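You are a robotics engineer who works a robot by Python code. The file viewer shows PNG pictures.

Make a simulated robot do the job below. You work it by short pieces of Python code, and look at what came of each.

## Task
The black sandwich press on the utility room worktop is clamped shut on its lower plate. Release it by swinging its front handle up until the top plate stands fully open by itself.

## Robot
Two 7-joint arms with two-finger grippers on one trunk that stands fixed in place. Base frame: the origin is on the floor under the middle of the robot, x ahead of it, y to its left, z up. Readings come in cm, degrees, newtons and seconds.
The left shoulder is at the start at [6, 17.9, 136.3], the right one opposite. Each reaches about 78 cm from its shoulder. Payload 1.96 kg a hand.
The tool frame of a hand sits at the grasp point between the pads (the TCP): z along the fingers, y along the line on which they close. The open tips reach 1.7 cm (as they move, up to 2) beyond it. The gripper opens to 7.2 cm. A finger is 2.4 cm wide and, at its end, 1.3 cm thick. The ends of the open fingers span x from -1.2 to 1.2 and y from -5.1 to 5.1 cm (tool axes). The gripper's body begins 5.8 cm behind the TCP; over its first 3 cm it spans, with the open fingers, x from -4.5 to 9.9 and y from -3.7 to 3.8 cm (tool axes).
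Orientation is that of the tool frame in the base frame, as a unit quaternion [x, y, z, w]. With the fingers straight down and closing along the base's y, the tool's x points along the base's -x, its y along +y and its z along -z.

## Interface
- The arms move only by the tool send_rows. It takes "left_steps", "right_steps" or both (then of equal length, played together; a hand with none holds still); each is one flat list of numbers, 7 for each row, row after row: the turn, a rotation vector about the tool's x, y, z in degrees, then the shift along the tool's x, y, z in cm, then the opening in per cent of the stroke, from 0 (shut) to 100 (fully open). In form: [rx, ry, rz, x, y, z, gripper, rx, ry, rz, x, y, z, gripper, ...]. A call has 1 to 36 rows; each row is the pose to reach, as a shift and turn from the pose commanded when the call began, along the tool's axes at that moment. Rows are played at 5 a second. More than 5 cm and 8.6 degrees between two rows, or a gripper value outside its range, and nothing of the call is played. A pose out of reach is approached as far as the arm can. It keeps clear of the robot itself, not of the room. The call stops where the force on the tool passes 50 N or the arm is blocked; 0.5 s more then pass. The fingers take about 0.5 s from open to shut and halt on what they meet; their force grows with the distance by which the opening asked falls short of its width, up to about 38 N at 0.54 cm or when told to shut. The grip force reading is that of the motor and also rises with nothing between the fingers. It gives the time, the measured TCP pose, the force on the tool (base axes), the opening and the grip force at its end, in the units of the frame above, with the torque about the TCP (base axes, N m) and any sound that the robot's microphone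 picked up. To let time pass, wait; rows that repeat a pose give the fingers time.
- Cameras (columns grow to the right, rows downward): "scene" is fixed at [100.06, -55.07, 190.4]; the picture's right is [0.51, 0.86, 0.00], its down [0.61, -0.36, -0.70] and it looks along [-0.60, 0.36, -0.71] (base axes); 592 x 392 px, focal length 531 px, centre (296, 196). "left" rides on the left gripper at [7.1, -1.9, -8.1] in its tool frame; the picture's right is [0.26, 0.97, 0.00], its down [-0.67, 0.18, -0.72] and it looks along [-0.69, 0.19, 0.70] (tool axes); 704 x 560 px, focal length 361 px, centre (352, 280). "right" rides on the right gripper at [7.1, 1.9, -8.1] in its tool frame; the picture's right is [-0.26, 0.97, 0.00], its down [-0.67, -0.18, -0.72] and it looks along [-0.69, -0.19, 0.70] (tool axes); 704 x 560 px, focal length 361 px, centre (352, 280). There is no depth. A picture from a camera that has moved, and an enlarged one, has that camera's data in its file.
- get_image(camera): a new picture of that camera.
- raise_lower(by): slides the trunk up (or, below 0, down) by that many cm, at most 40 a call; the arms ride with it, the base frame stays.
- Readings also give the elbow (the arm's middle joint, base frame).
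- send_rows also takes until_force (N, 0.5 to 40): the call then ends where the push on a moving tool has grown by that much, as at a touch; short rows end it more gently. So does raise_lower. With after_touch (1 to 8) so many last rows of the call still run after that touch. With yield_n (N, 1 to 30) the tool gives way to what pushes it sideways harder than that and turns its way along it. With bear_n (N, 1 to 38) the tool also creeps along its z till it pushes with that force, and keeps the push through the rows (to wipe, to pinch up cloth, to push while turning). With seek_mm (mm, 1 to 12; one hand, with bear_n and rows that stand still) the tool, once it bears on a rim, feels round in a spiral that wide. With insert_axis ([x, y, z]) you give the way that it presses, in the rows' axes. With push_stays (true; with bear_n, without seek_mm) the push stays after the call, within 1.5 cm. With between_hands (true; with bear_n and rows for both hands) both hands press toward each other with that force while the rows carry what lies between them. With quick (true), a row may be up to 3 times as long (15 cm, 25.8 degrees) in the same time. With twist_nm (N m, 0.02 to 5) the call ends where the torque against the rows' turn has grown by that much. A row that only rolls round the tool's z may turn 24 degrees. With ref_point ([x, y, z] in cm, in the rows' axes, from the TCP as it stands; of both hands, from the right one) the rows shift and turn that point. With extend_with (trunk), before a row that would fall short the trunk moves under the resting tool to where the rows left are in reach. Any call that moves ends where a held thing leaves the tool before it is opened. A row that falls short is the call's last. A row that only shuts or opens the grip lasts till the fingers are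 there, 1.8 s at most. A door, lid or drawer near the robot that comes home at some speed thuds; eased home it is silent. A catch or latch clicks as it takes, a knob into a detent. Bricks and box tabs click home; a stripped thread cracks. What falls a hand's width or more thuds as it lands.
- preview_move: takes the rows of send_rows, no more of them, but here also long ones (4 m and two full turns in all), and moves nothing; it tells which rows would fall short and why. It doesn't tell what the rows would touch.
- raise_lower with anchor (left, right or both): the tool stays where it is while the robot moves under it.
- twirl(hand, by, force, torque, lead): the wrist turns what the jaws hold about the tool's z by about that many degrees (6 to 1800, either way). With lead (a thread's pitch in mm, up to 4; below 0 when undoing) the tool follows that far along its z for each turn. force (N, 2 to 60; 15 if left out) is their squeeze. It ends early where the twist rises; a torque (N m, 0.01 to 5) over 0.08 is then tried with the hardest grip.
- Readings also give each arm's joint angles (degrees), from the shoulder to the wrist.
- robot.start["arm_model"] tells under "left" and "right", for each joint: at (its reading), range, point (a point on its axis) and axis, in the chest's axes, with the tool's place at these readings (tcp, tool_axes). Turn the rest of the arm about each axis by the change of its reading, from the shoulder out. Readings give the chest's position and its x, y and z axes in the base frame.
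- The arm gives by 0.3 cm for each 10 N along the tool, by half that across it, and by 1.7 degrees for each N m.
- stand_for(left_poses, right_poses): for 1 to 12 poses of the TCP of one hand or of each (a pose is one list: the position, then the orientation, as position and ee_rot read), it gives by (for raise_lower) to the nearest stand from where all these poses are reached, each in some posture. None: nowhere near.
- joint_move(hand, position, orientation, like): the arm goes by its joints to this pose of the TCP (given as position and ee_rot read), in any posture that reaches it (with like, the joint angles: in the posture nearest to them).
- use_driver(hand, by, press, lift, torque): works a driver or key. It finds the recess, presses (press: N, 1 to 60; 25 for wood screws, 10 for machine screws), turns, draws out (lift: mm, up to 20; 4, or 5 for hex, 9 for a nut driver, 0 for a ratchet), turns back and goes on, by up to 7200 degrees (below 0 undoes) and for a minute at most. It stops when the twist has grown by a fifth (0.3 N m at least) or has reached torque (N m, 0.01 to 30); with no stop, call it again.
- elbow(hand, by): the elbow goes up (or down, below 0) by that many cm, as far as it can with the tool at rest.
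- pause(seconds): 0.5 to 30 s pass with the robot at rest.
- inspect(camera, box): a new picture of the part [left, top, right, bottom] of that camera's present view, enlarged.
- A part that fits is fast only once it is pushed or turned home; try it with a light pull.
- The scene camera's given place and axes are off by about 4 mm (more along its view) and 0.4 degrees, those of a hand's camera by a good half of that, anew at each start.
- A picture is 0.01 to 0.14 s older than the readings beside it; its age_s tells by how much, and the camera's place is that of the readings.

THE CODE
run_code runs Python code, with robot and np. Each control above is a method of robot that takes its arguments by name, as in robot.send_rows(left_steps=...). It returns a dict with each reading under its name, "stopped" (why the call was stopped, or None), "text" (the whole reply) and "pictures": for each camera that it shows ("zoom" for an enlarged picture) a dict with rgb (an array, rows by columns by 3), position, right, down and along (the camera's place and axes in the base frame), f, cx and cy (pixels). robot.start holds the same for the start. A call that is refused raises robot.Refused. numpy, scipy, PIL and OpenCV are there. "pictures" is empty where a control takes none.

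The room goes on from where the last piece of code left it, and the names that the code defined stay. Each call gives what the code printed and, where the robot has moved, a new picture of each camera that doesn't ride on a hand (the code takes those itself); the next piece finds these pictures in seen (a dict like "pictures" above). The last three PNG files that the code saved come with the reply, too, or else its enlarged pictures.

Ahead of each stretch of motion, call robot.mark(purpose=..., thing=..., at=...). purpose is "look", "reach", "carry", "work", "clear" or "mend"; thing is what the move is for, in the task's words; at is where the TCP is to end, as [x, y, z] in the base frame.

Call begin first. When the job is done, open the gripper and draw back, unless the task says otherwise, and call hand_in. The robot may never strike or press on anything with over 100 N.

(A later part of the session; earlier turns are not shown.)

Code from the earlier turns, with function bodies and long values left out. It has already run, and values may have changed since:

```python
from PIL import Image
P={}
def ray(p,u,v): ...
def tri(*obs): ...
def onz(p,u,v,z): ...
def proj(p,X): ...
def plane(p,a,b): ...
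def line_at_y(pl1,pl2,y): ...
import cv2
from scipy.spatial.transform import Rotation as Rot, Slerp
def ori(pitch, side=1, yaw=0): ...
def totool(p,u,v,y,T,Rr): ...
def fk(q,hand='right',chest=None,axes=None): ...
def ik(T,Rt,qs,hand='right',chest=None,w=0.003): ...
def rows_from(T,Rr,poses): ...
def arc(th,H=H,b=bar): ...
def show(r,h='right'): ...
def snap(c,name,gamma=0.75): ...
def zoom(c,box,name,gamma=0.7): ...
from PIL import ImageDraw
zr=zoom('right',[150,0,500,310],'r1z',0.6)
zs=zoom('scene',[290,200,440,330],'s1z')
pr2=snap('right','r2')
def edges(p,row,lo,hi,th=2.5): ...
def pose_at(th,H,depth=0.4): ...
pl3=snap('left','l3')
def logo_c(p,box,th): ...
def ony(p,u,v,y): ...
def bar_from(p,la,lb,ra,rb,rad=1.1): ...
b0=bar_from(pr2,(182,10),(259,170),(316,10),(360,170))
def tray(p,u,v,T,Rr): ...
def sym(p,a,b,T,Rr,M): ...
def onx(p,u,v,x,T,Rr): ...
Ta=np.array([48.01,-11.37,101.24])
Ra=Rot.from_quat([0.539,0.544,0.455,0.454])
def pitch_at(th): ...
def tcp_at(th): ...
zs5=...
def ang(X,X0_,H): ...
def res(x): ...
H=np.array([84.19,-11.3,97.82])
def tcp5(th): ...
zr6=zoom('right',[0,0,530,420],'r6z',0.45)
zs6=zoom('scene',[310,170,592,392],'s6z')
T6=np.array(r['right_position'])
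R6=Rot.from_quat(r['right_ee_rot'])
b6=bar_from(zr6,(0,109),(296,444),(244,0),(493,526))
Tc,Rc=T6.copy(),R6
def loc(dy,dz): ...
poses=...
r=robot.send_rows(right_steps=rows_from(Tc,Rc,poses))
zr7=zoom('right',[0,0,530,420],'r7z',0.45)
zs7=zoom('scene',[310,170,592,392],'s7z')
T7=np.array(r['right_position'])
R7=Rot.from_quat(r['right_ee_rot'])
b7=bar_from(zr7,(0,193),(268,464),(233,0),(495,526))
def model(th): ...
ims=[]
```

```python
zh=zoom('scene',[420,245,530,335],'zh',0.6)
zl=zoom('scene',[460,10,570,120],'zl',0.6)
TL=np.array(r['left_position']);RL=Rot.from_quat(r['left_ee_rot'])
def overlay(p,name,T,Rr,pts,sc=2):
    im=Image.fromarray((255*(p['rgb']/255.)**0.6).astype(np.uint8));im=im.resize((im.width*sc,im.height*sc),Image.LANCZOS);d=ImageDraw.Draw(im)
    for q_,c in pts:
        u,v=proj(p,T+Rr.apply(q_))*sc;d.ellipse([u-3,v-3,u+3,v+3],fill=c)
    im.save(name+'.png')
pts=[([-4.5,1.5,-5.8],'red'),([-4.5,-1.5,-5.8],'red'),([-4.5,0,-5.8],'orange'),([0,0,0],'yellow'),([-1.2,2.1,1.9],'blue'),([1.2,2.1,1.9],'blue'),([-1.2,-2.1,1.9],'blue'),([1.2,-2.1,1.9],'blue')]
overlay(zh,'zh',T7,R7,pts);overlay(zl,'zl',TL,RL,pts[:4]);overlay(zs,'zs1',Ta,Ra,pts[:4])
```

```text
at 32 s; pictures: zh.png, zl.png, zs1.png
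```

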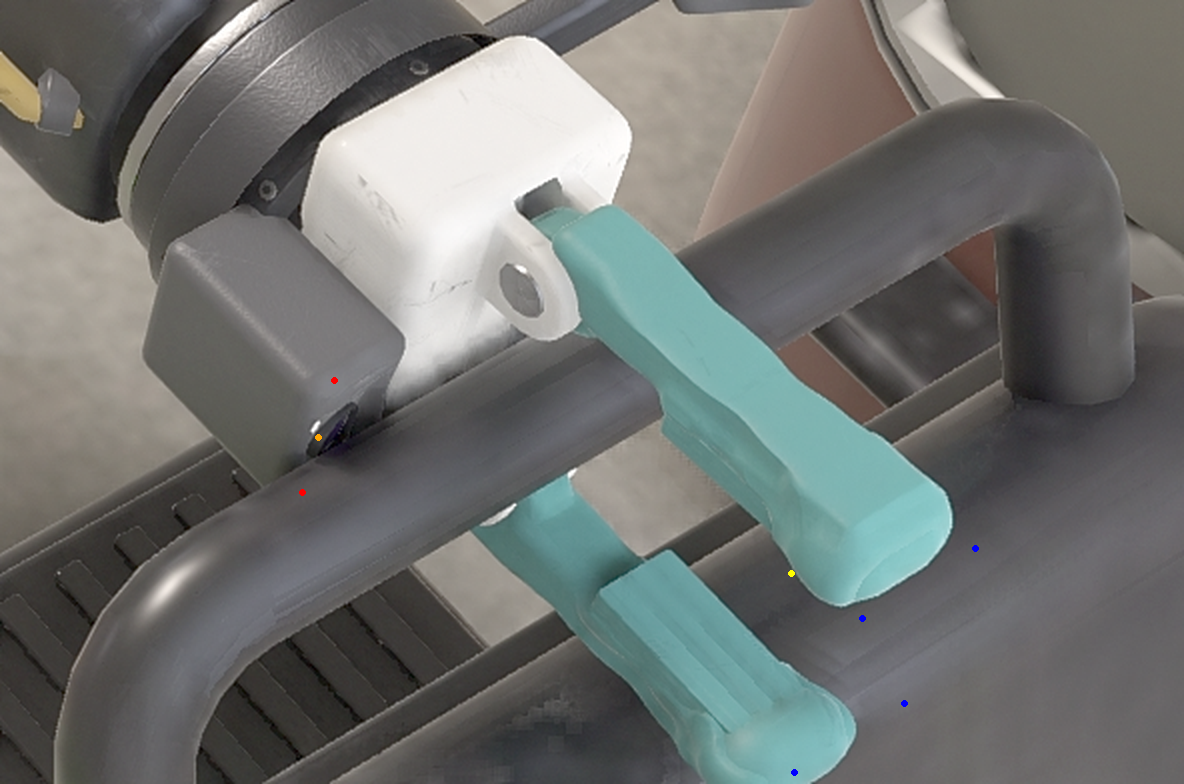

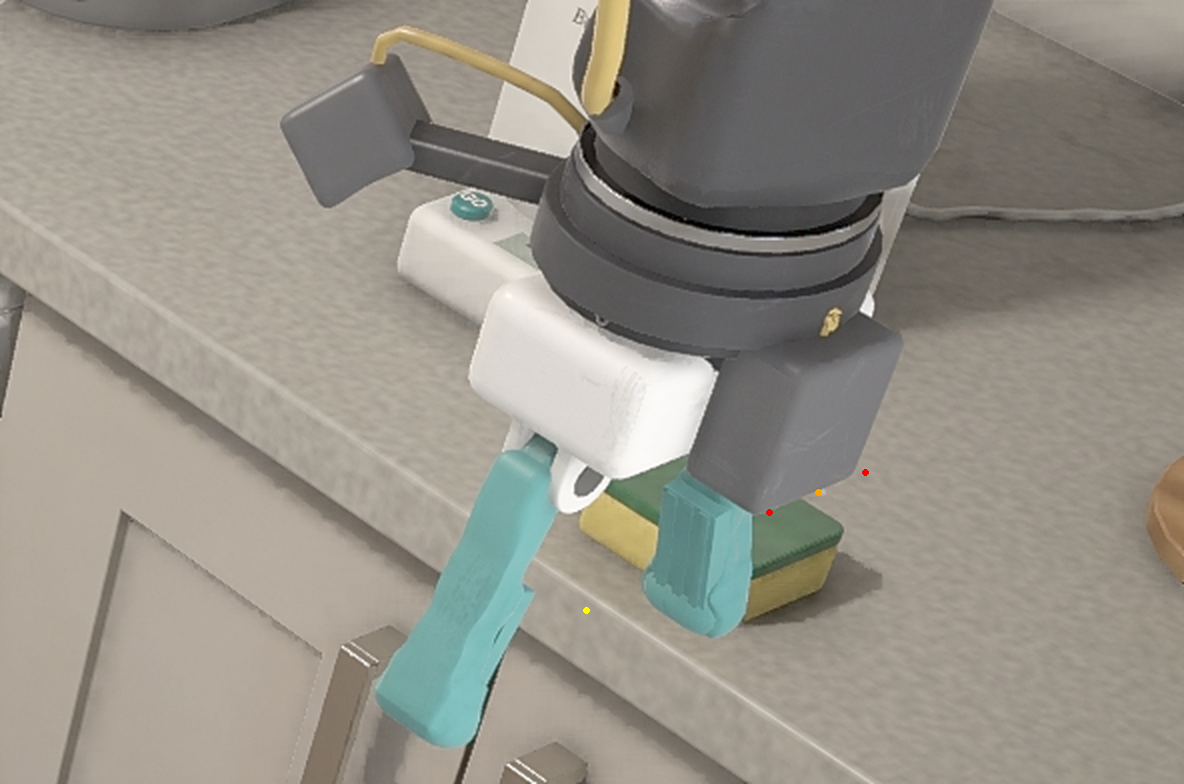

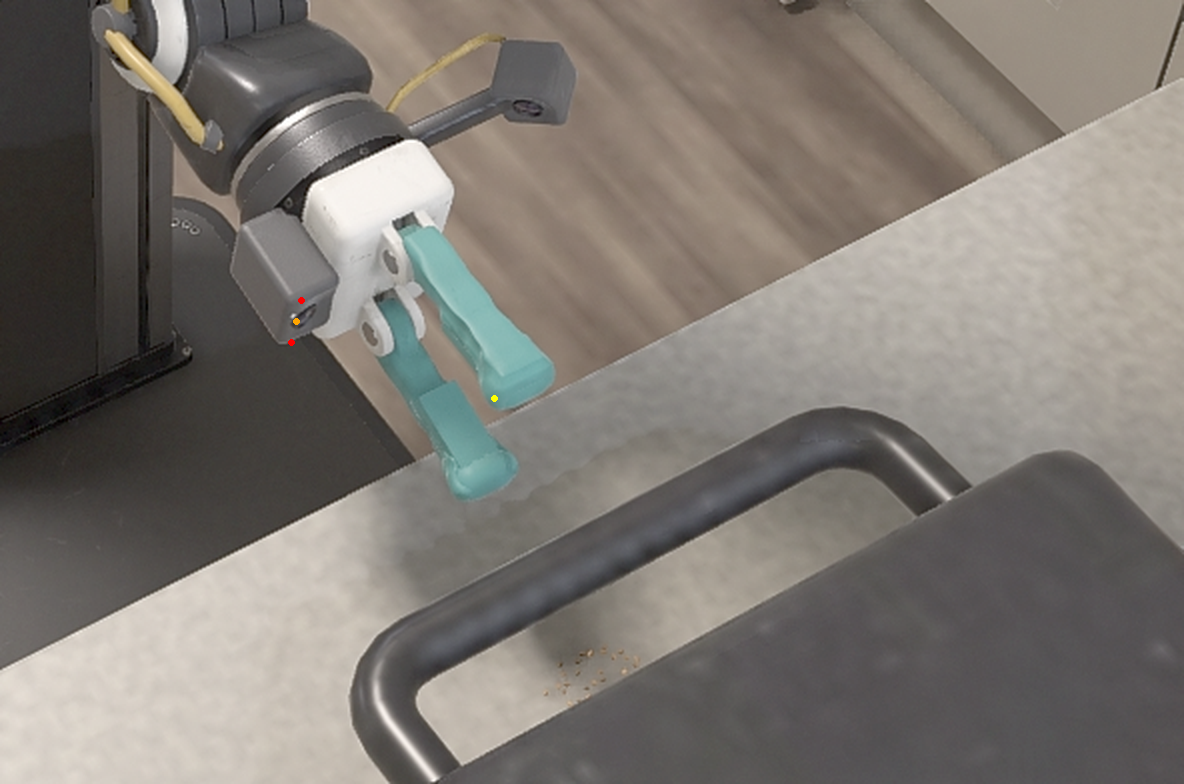

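```python
# commanded pose estimated from the measured one with the load's give taken out
Tc=T7+np.array([-0.02,0,0.12]);Rc=Rot.from_euler('y',0.6,degrees=True)*R7
E=np.array([-4.2,0,-6.1]);zt=Rc.apply([0,0,1])
E0=Tc+Rc.apply(E)
E1=b7-1.4*zt;E1[1]=E0[1]-0.8;E1[2]-=0.05
print(E0,E1)
n=13;poses=[]
for i in range(1,n+1):
    a=min(1,i/3);a=3*a*a-2*a**3
    u=max(0,(i-1)/(n-1));k=3*u*u-2*u**3
    Rr=Rc*Rot.from_euler('y',44*k,degrees=True)
    Ep=E0+(E1-E0)*np.array([a,k,a])
    poses.append((Ep-Rr.apply(E),Rr,58))
print(poses[-1][0])
rows=rows_from(Tc,Rc,poses);pv=robot.preview_move(right_steps=rows);print(pv['text'])
q=np.array(r['right_joint angles'])
for p_,R_,g in poses:
    q,e=ik(p_,R_,q,chest=r['chest position'])
print(q,e)
if 'every row is in reach' in pv['text']:
    robot.mark(purpose='mend',thing='front handle of the sandwich press',at=[float(v) for v in poses[-1][0]])
    r=robot.send_rows(right_steps=rows);show(r)
    Tc,Rc=poses[-1][0],poses[-1][1]
    pr8=snap('right','r8',0.5);pl8=snap('left','l8');zs8=zoom('scene',[310,170,592,392],'s8z')
```

```text
[ 73.97 -15.42 127.69] [ 74.48 -16.22 126.69]
[ 75.94  -8.96 126.71]
every row is in reach
[ -1.76  66.82 -14.7   46.29 -58.92 -57.22 151.52] 0.00012682001731187254
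t 35.8 stop None pos [75.54, -9.14, 126.94] rot [0.268, 0.645, 0.655, 0.288] F [0.3, 0.1, -0.2] M [0.03, -0.01, -0.03] open 4.18 grip 0.1 q [-1.0, 64.2, -11.9, 49.8, -60.2, -56.8, 149.6] chest [0.43, 0.02, 127.16]
at 36 s; pictures: scene, r8.png, l8.png, s8z.png
```

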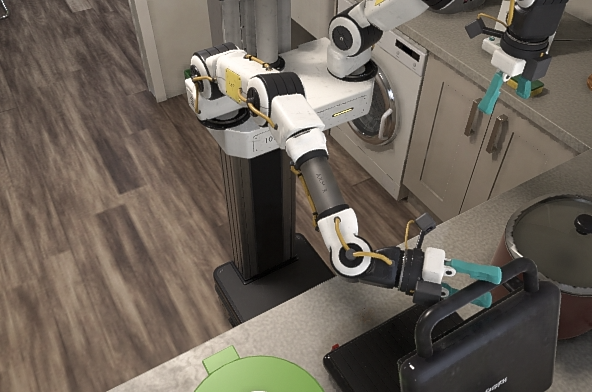

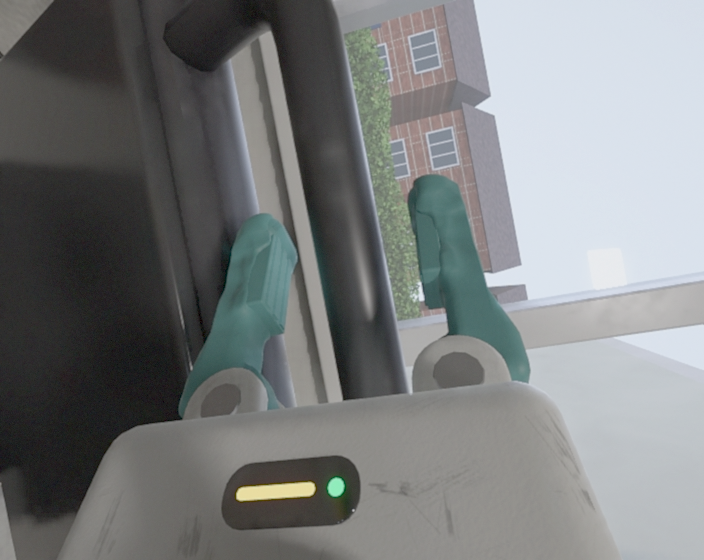

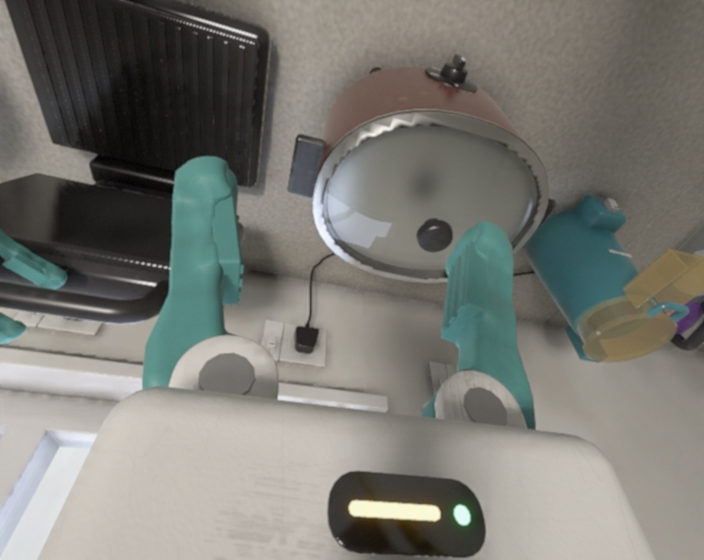

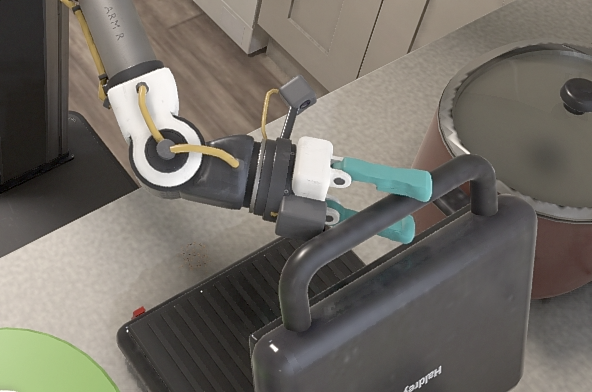

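```python
T8=np.array(r['right_position']);R8=Rot.from_quat(r['right_ee_rot'])
for row in [100,170,300,380]: print(row,edges(pr8,row,270,420,3))
b8=bar_from(pr8,(287,100),(340,380),(358,100),(406,380))
print(b8,np.linalg.norm(b8-H),ang(b8,b0,H))
# angle from the scene camera, relative to the last state
a=zs7['rgb'][330:392,250:520].mean(2).astype(np.float32);b=zs8['rgb'][330:392,250:520].mean(2).astype(np.float32)
t=zs7['rgb'][255:335,270:320].mean(2).astype(np.float32)
m=cv2.matchTemplate(zs8['rgb'][245:345,260:330].mean(2).astype(np.float32),t,cv2.TM_CCOEFF_NORMED);print(np.array(np.unravel_index(m.argmax(),m.shape))-10, proj(zs8,model(72))[5]-proj(zs8,model(71))[5])
for y in [-10,-9,-8,-7]:
    print(R8.inv().apply(np.array([b8[0],y,b8[2]])-T8),R8.inv().apply(np.array([76.1,y,126.83])-T8))
z8=zoom('scene',[420,240,530,330],'s8zb',0.6)
```

```text
100 [(271, 17.3), (286, -24.4), (353, 21.3), (356, -18.3), (362, -3.5), (371, 8.3), (377, -5.7), (382, -3.5), (385, 3.3), (391, -6.1)]
170 [(274, -11.3), (284, 20.0), (299, -26.4), (366, 23.8), (369, -24.0), (376, 7.4), (380, -6.2), (384, 7.8), (388, -5.5), (394, 4.6), (407, 21.0), (410, -16.5), (414, 4.0), (417, -7.4)]
300 [(287, 5.7), (298, -13.1), (308, 20.5), (324, -23.4), (364, 11.8), (371, -12.8), (384, 3.2), (390, 23.9), (393, -15.3), (400, 4.8), (403, -4.3), (407, 3.6), (412, 22.5), (416, -13.9), (419, 22.9)]
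380 [(289, 8.6), (292, -5.0), (313, -10.2), (324, 18.7), (339, -27.9), (406, 23.7), (411, -27.6)]
[ 76.78 -11.3  126.78] 29.89183077276505 72.62410888713013
[2 2] [4.21 3.79]
[-1.48 -0.2   0.3 ] [-1.01 -0.13 -0.19]
[-0.75 -0.2   0.99] [-0.28 -0.13  0.5 ]
[-0.03 -0.2   1.68] [ 0.44 -0.13  1.19]
[ 0.69 -0.2   2.37] [ 1.16 -0.13  1.88]
at 36 s; pictures: s8zb.png
```

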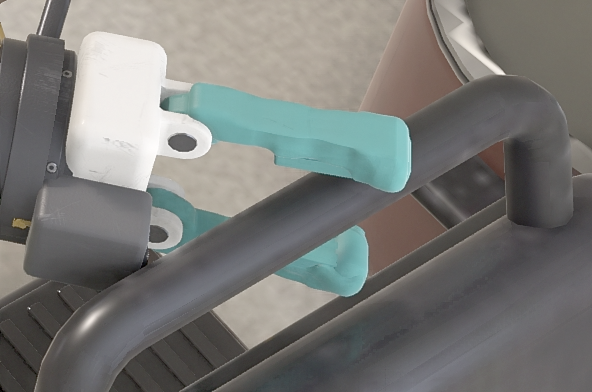

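```python
for rad in [1.0,1.05,1.1]:
    print(rad,bar_from(zr,(217,10),(362,400),(343,10),(445,400),rad),bar_from(pr2,(182,10),(259,170),(316,10),(360,170),rad),
      bar_from(zr7,(0,193),(268,464),(233,0),(495,526),rad),bar_from(pr8,(286,100),(339,380),(357,100),(407,380),rad))
pts=[([x,y,z],c) for x in [-1.2,1.2] for y in [2.1,-2.1] for z,c in [(1.9,'blue')]]+[([-0.75,y,-1.9],'lime') for y in [2.3,-2.3]]+[([0,0,0],'yellow'),([-4.5,1.5,-5.8],'orange'),([-4.5,-1.5,-5.8],'orange')]
pts+=[(R8.inv().apply(np.array([76.1,y,126.75])-T8),'red') for y in [-16,-13,-10,-4]]
overlay(z8,'o8',T8,R8,pts)
zl8=zoom('left',[0,200,200,380],'zl8',0.5);overlay(zl8,'ol8',T8,R8,pts,1)
```

```text
1.0 [ 53.24 -11.3   99.82] [ 53.69 -11.3   99.71] [ 75.49 -11.3  127.03] [ 75.46 -11.3  126.97]
1.05 [ 53.89 -11.3   99.58] [ 54.03 -11.3   99.55] [ 75.69 -11.3  126.91] [ 75.99 -11.3  126.89]
1.1 [ 54.53 -11.3   99.34] [ 54.37 -11.3   99.4 ] [ 75.88 -11.3  126.78] [ 76.51 -11.3  126.81]
at 36 s; pictures: o8.png, zl8.png, ol8.png
```

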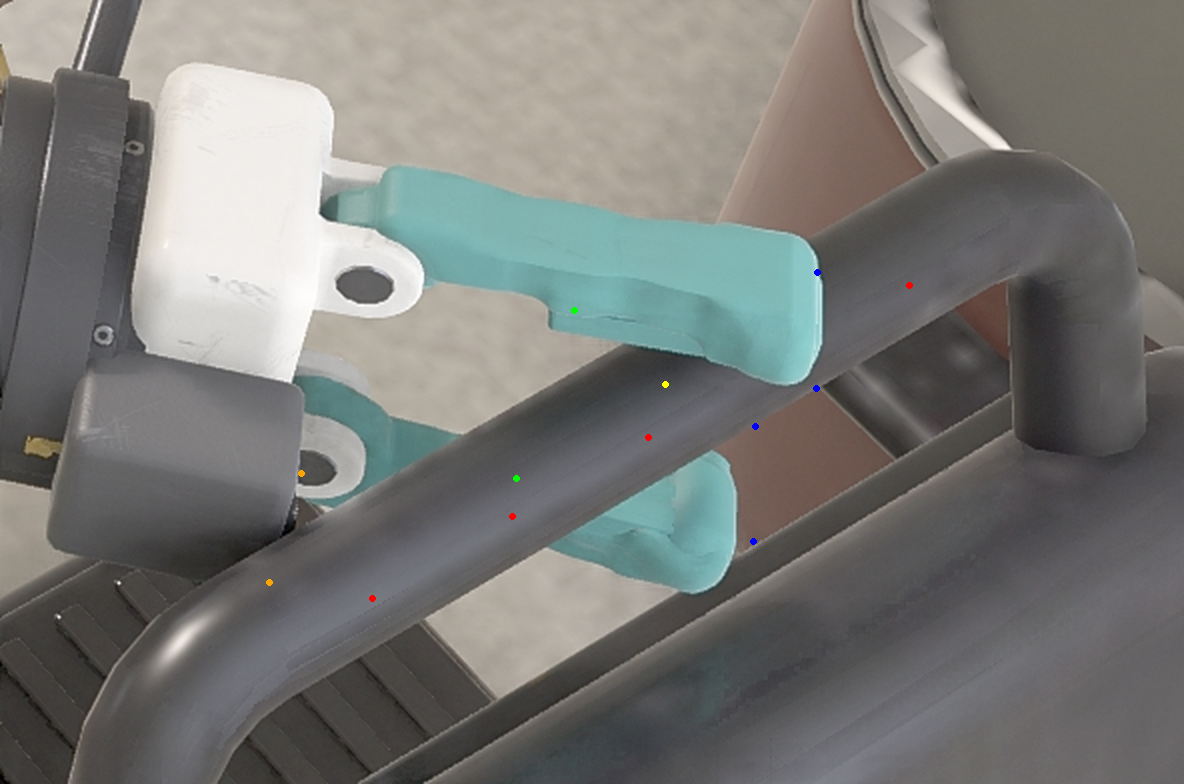

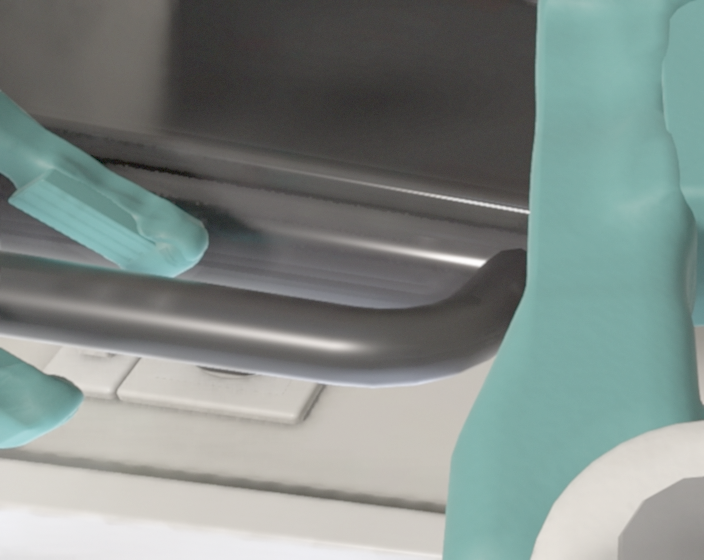

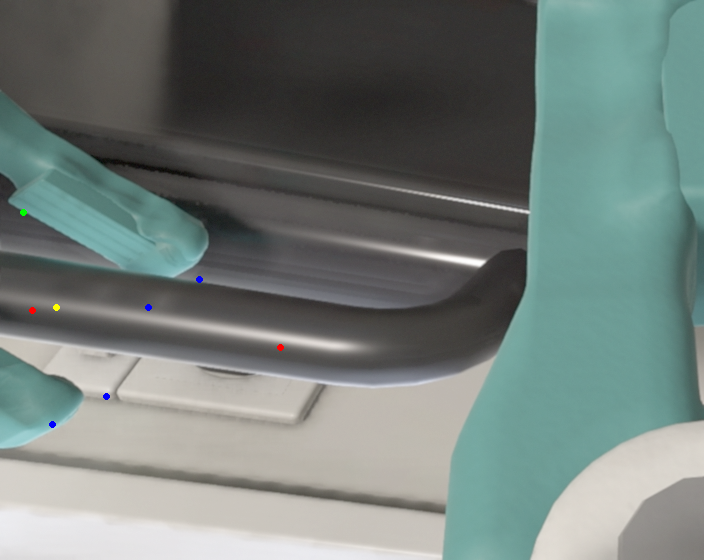

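```python
Tc,Rc=T8.copy(),R8
E0=Tc+Rc.apply(E)
poses=[]
for dy,g in [(-1.5,52),(-3,42),(-3,21),(-3,21)]:
    Rr=Rc*Rot.from_euler('y',dy,degrees=True);poses.append((E0-Rr.apply(E)+np.array([0,0,-0.08]),Rr,g))
robot.mark(purpose='mend',thing='front handle of the sandwich press',at=[float(v) for v in poses[-1][0]])
r=robot.send_rows(right_steps=rows_from(Tc,Rc,poses));show(r)
pr9=snap('right','r9',0.5);z9=zoom('scene',[420,240,530,330],'s9zb',0.6);zr9=zoom('right',[230,150,480,370],'r9z',0.5)
```

```text
t 37.4 stop None pos [75.96, -9.22, 127.04] rot [0.285, 0.638, 0.647, 0.306] F [-0.6, 0.1, 3.1] M [0.05, -0.02, -0.2] open 1.66 grip 13.1 q [-1.6, 63.4, -11.3, 51.5, -57.7, -53.7, 147.2] chest [0.3, 0.04, 127.21]
at 37 s; pictures: scene, r9.png, s9zb.png, r9z.png
```

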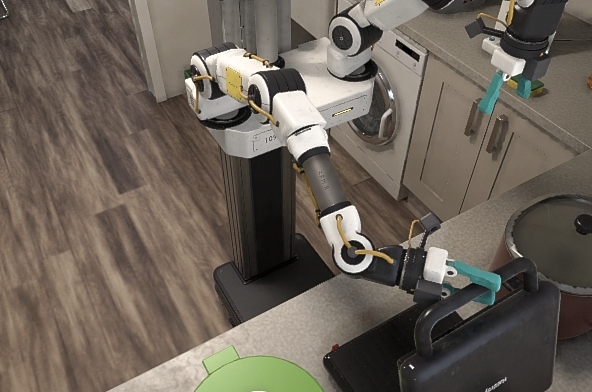

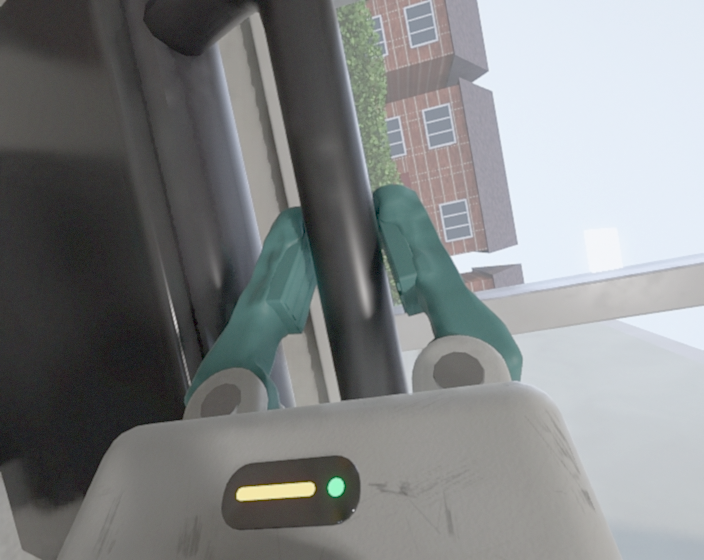

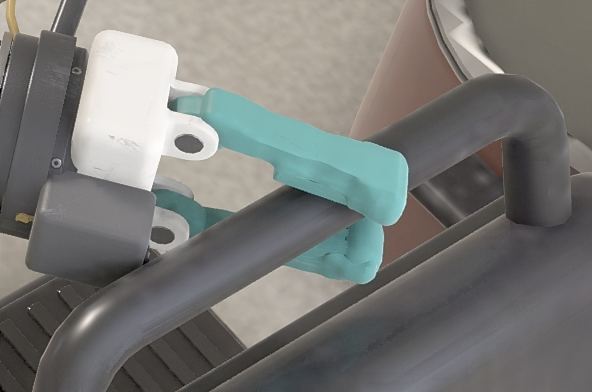

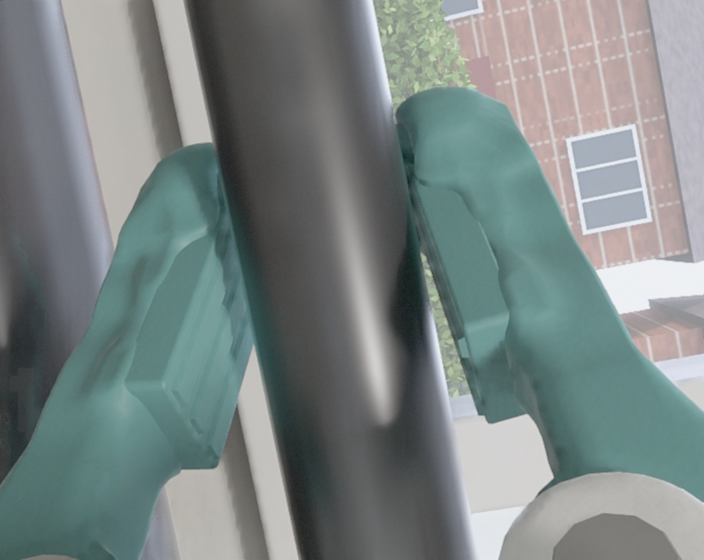

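```python
T9=np.array(r['right_position']);R9=Rot.from_quat(r['right_ee_rot'])
Tc,Rc=T9.copy(),R9
Gp=np.array([0.8,0,0.8]);G0=Tc+Rc.apply(Gp);H2=np.array([84.1,G0[1],98.0])
Re=ori(-1,1,7);sl=Slerp([0,1],Rot.concatenate([Rc,Re]))
ss=lambda u:(lambda v:3*v*v-2*v**3)(min(1,max(0,u)))
dth=15.1;n=18;poses=[]
sh=np.array(r['chest position'])+[5.71,-17.74,0.07]
for i in range(1,n+1):
    u=i/n;Rr=sl(ss(u/0.8));k=ss((u-0.04)/0.96)
    p_=arc(dth*k,H2,G0)+np.array([0,0,0.05*min(1,3*u)])-Rr.apply(Gp);poses.append((p_,Rr,21))
print([round(float(np.linalg.norm(p_-Rr.apply([0,0,18.8])-sh)),1) for p_,Rr,g in poses],poses[-1][0])
rows=rows_from(Tc,Rc,poses);pv=robot.preview_move(right_steps=rows);print(pv['text'])
if 'every row is in reach' in pv['text']:
    robot.mark(purpose='work',thing='front handle of the sandwich press',at=[float(v) for v in poses[-1][0]])
    r=robot.send_rows(right_steps=rows,until_force=14);show(r);print([l for l in r['text'].split('\n') if 'sound' in l or 'hear' in l])
    pr10=snap('right','r10',0.5);pl10=snap('left','l10');zs10=zoom('scene',[310,200,592,392],'s10z')
```

```text
[55.7, 55.5, 55.3, 55.1, 54.9, 54.8, 54.9, 55.0, 55.3, 55.7, 56.2, 56.8, 57.3, 57.8, 58.3, 58.6, 58.8, 58.9] [ 83.19  -8.98 128.17]
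every row is in reach
t 42.5 stop stopped in row 18 (right hand): the held thing left the tool; the commanded pose is now the measured one pos [83.34, -8.78, 127.95] rot [0.462, 0.527, 0.535, 0.472] F [0.2, 0.0, -0.1] M [-0.04, 0.0, -0.01] open 1.54 grip 0.1 q [-8.6, 81.0, -14.5, 16.0, -4.7, -8.0, 108.7] chest [0.33, 0.02, 127.22]
[]
at 43 s; pictures: scene, r10.png, l10.png, s10z.png
```

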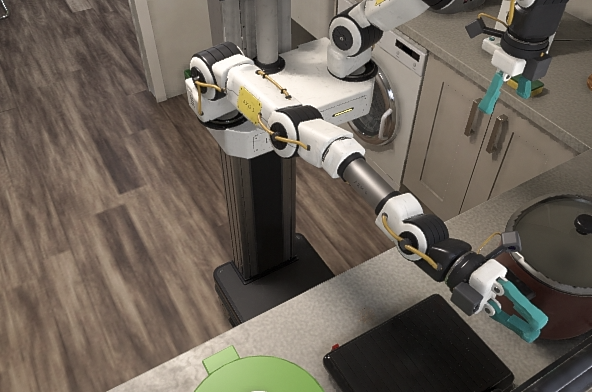

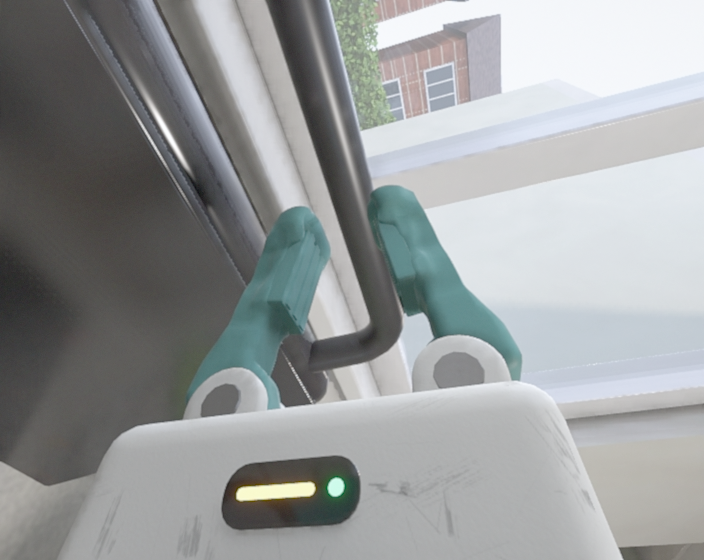

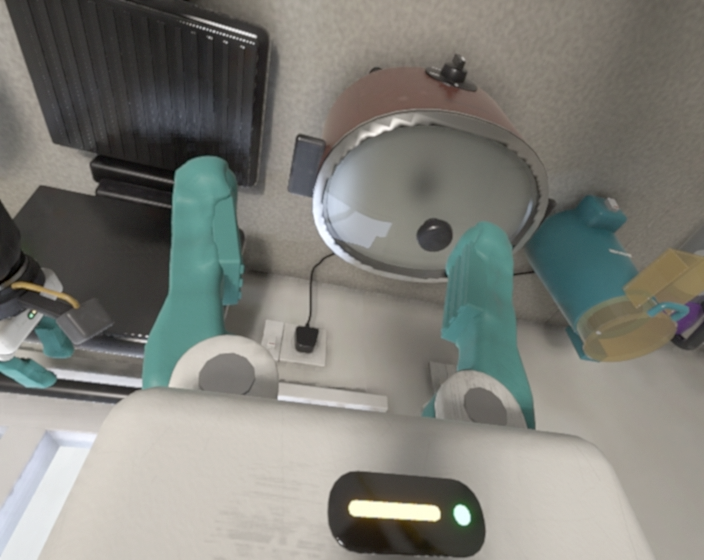

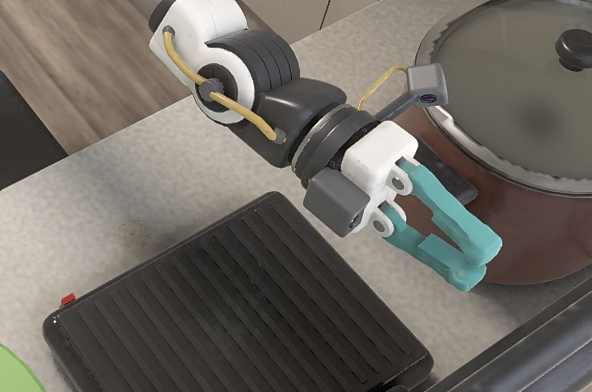

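```python
print(r['text'])
for row in [10,100,170]: print(row,edges(pr10,row,255,390,4))
pcn=plane(pr10,(299,10),(346,170))
ths=np.arange(85,125,0.25);e=[abs(pcn[0]@arc(t,H,b0)-pcn[1]) for t in ths];th=ths[int(np.argmin(e))];print('angle by bar line',th,min(e),arc(th,H,b0))
print(bar_from(pr10,(269,10),(324,170),(330,10),(368,170),1.07))
def shift(p0,p1,box,m=8):
    x0,y0,x1,y1=box;t=p0['rgb'][y0:y1,x0:x1].mean(2).astype(np.float32)
    mm=cv2.matchTemplate(p1['rgb'][y0-m:y1+m,x0-m:x1+m].mean(2).astype(np.float32),t,cv2.TM_CCOEFF_NORMED);return np.array(np.unravel_index(mm.argmax(),mm.shape))-m,float(mm.max())
print('base shift',shift(pl3,pl10,(240,15,285,70)),shift(P['scene'],seen['scene'],(314,352,340,382)))
zl10=zoom('left',[0,130,330,430],'l10z',0.5)
im=Image.open('l10z.png');d=ImageDraw.Draw(im)
for t,c in [(100,'yellow'),(105,'red'),(110,'blue')]:
    for u,v in proj(zl10,model(t)[:-1]): d.ellipse([u-2,v-2,u+2,v+2],fill=c)
im.save('l10z.png')
im=Image.open('r10.png');d=ImageDraw.Draw(im)
for t,c in [(100,'yellow'),(105,'red'),(110,'blue')]:
    for u,v in proj(pr10,model(t)[:-1]): d.ellipse([u-2,v-2,u+2,v+2],fill=c)
im.save('r10o.png')
```

```text
time: 42.5
left_position: [54.14, 13.38, 138.64]
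left_ee_rot: [0.001, 1.0, 0.001, -0.001]
left_contact_force: [-0.6, 0.1, -0.3]
left_moment: [0.01, 0.01, 0.0]
left_opening: 7.2
left_grip_force: 0.0
left_joint angles: [18.1, 42.5, 58.0, 43.3, 143.2, -106.9, -160.7]
left_elbow: [25.47, 21.25, 146.0]
right_position: [83.34, -8.78, 127.95]
right_ee_rot: [0.462, 0.527, 0.535, 0.472]
right_contact_force: [0.2, 0.0, -0.1]
right_moment: [-0.04, 0.0, -0.01]
right_opening: 1.54
right_grip_force: 0.1
right_joint angles: [-8.6, 81.0, -14.5, 16.0, -4.7, -8.0, 108.7]
right_elbow: [33.04, -14.84, 128.27]
right joints allow a turn about the tool's z of: [250.0, -360.0]
trunk travel left (down, up): [-81.7, 17.3]
chest position: [0.33, 0.02, 127.22]
chest axes: [[1.0, 0.0001, -0.0029], [-0.0001, 1.0, -0.0001], [0.0029, 0.0001, 1.0]]
stopped in row 18 (right hand): the held thing left the tool; the commanded pose is now the measured one
10 [(268, -28.3), (304, 6.8), (311, -6.8), (328, 30.8), (331, -26.5), (338, -8.0), (348, 7.6), (351, -4.2), (358, 16.3), (362, -5.1), (366, 5.6), (369, -4.6), (371, 6.2), (380, 7.5), (383, -5.1), (387, -4.8)]
100 [(257, -4.5), (269, -13.1), (274, 8.0), (298, -30.3), (330, 23.1), (335, -21.6), (350, 27.8), (354, -20.4), (371, 9.4), (374, -5.1), (380, 5.8), (382, -6.3), (385, 8.3)]
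170 [(264, 15.6), (295, -13.0), (300, 8.4), (321, -32.8), (349, 18.9), (354, -17.4), (368, 31.1)]
angle by bar line 94.75 0.4953245360445919 [ 88.23 -11.3  127.41]
[ 92.61 -11.3  127.31]
base shift (array([0, 0]), 0.8817827105522156) (array([0, 0]), 0.9877157211303711)
at 43 s; pictures: l10z.png, r10o.png
```

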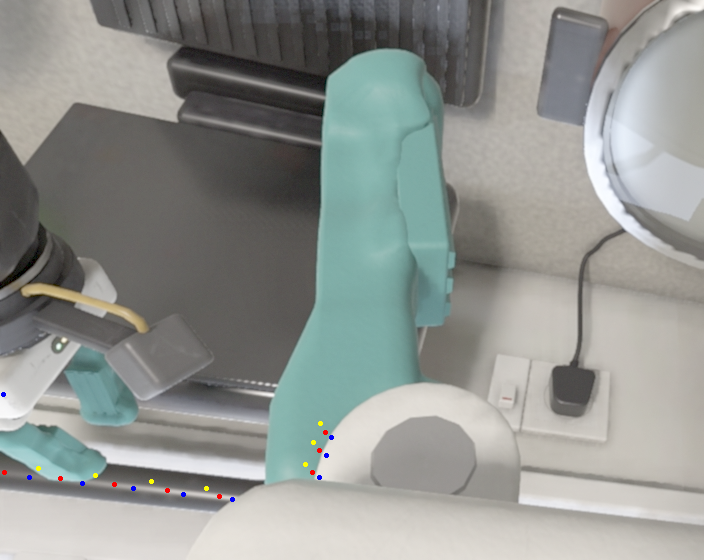

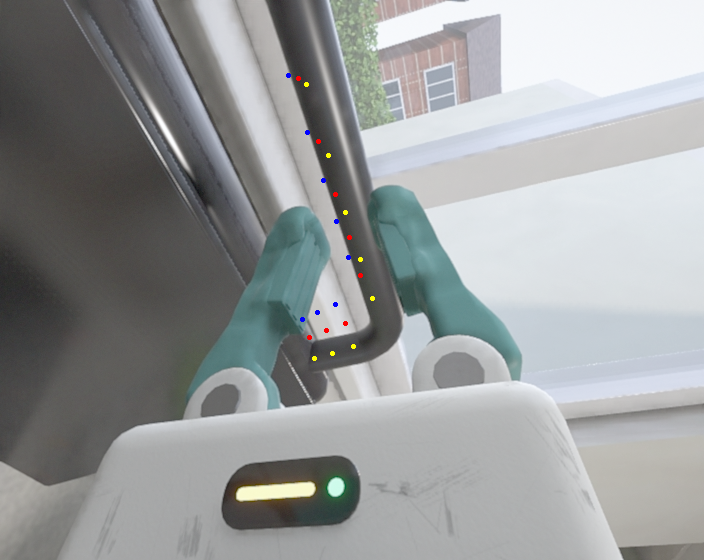

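```python
Tc=np.array(r['right_position']);Rc=Rot.from_quat(r['right_ee_rot'])
goal=np.array([62,-13,128.5])
robot.mark(purpose='clear',thing='front handle of the sandwich press',at=[float(v) for v in goal])
n=11;poses=[(Tc+(goal-Tc)*ss(i/n),Rc,21+79*min(1,i/6)) for i in range(1,n+1)]
r=robot.send_rows(right_steps=rows_from(Tc,Rc,poses));print(r['text'])
pr11=snap('right','r11',0.55);pl11=snap('left','l11');zl11=zoom('left',[0,130,330,430],'l11z',0.5)
print('lid shift',shift(zl10,zl11,(215,370,268,505)),shift(zl10,zl11,(50,90,120,140)),'base',shift(pl3,pl11,(240,15,285,70)))
```

```text
time: 45.7
left_position: [54.13, 13.37, 138.62]
left_ee_rot: [0.0, 1.0, 0.001, -0.001]
left_contact_force: [-0.4, -0.9, -0.7]
left_moment: [-0.01, 0.0, 0.01]
left_opening: 7.2
left_grip_force: 0.1
left_joint angles: [18.1, 42.6, 57.9, 43.3, 143.1, -106.8, -160.7]
left_elbow: [25.45, 21.15, 145.88]
right_position: [61.76, -13.12, 128.46]
right_ee_rot: [0.462, 0.526, 0.536, 0.472]
right_contact_force: [0.2, 0.1, -0.7]
right_moment: [0.04, 0.0, 0.01]
right_opening: 7.19
right_grip_force: 0.0
right_joint angles: [-20.0, 25.8, -18.3, 116.3, -4.7, -52.8, 100.7]
right_elbow: [20.14, -13.89, 150.18]
right joints allow a turn about the tool's z of: [80.0, -300.0]
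trunk travel left (down, up): [-81.7, 17.3]
chest position: [0.29, 0.09, 127.24]
chest axes: [[1.0, 0.0, -0.0024], [0.0, 1.0, -0.0001], [0.0024, 0.0001, 1.0]]
lid shift (array([0, 0]), 0.9847632646560669) (array([0, 0]), 0.9994587898254395) base (array([0, 0]), 0.9128608703613281)
at 46 s; pictures: scene, r11.png, l11.png, l11z.png
```

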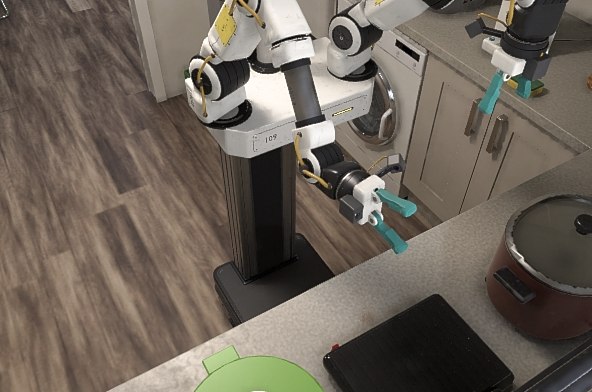

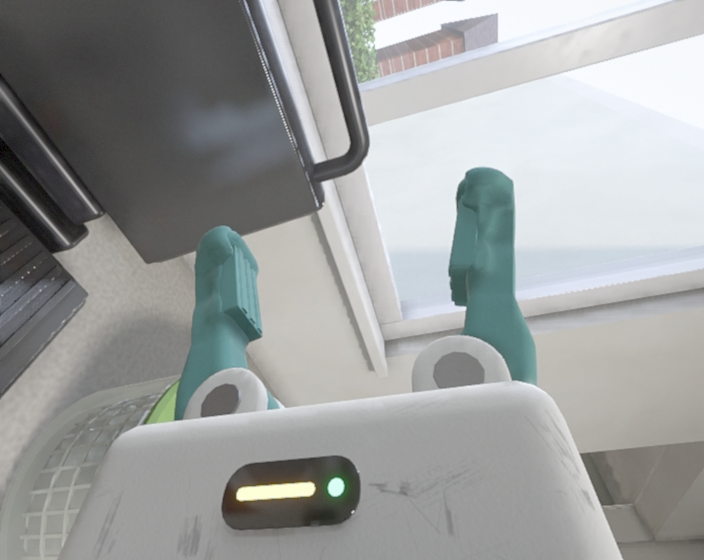

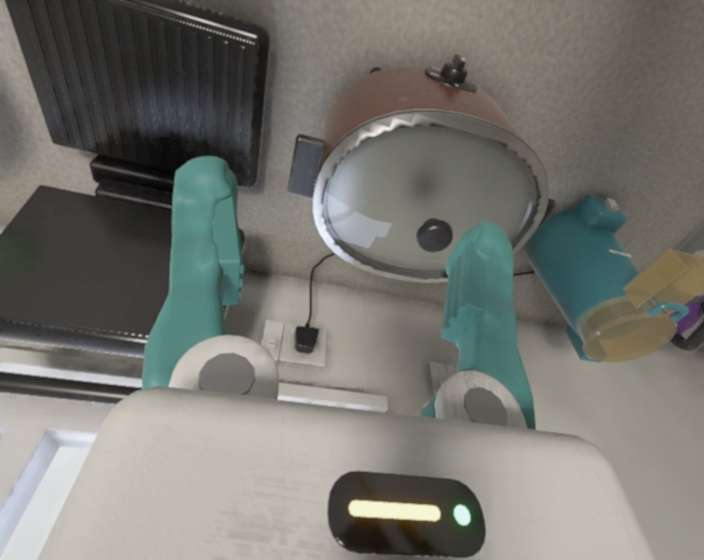

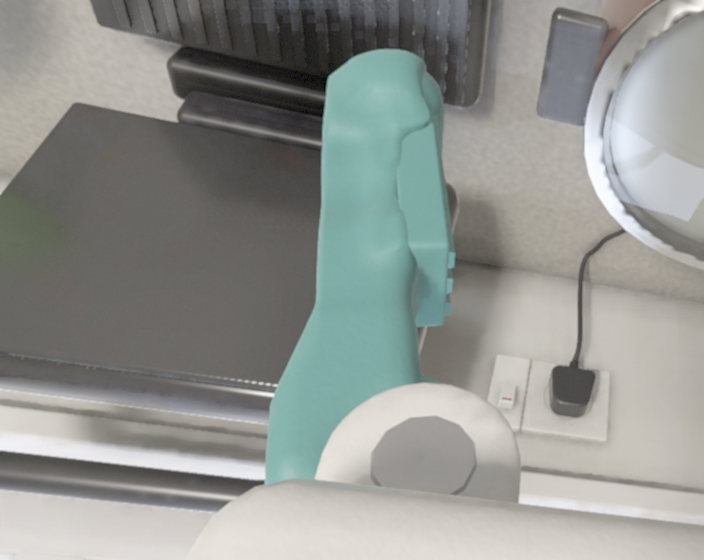

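```python
Xr,e=tri((pr10,312,355),(pr11,315,173));print(Xr,e,ang(Xr,np.array([59.4,-20.6,99.4]),H))
pm=plane(zl11,(10,470),(220,493));ths=np.arange(85,125,0.25)
print(ths[int(np.argmin([abs(pm[0]@arc(t,H,b0)-pm[1]) for t in ths]))])
print('pot',shift(P['scene'],seen['scene'],(490,262,540,308)),'spinner',shift(P['scene'],seen['scene'],(195,340,260,380)))
```

```text
[ 90.19 -20.35 122.07] [0.09185621569192211, 0.09185621569193744] 100.25420076089206
102.25
pot (array([0, 0]), 0.9854691028594971) spinner (array([0, 0]), 0.9983781576156616)
at 46 s; pictures: none, as the robot has not moved
```

Request:
hand_in()

```text
Handed in.
```

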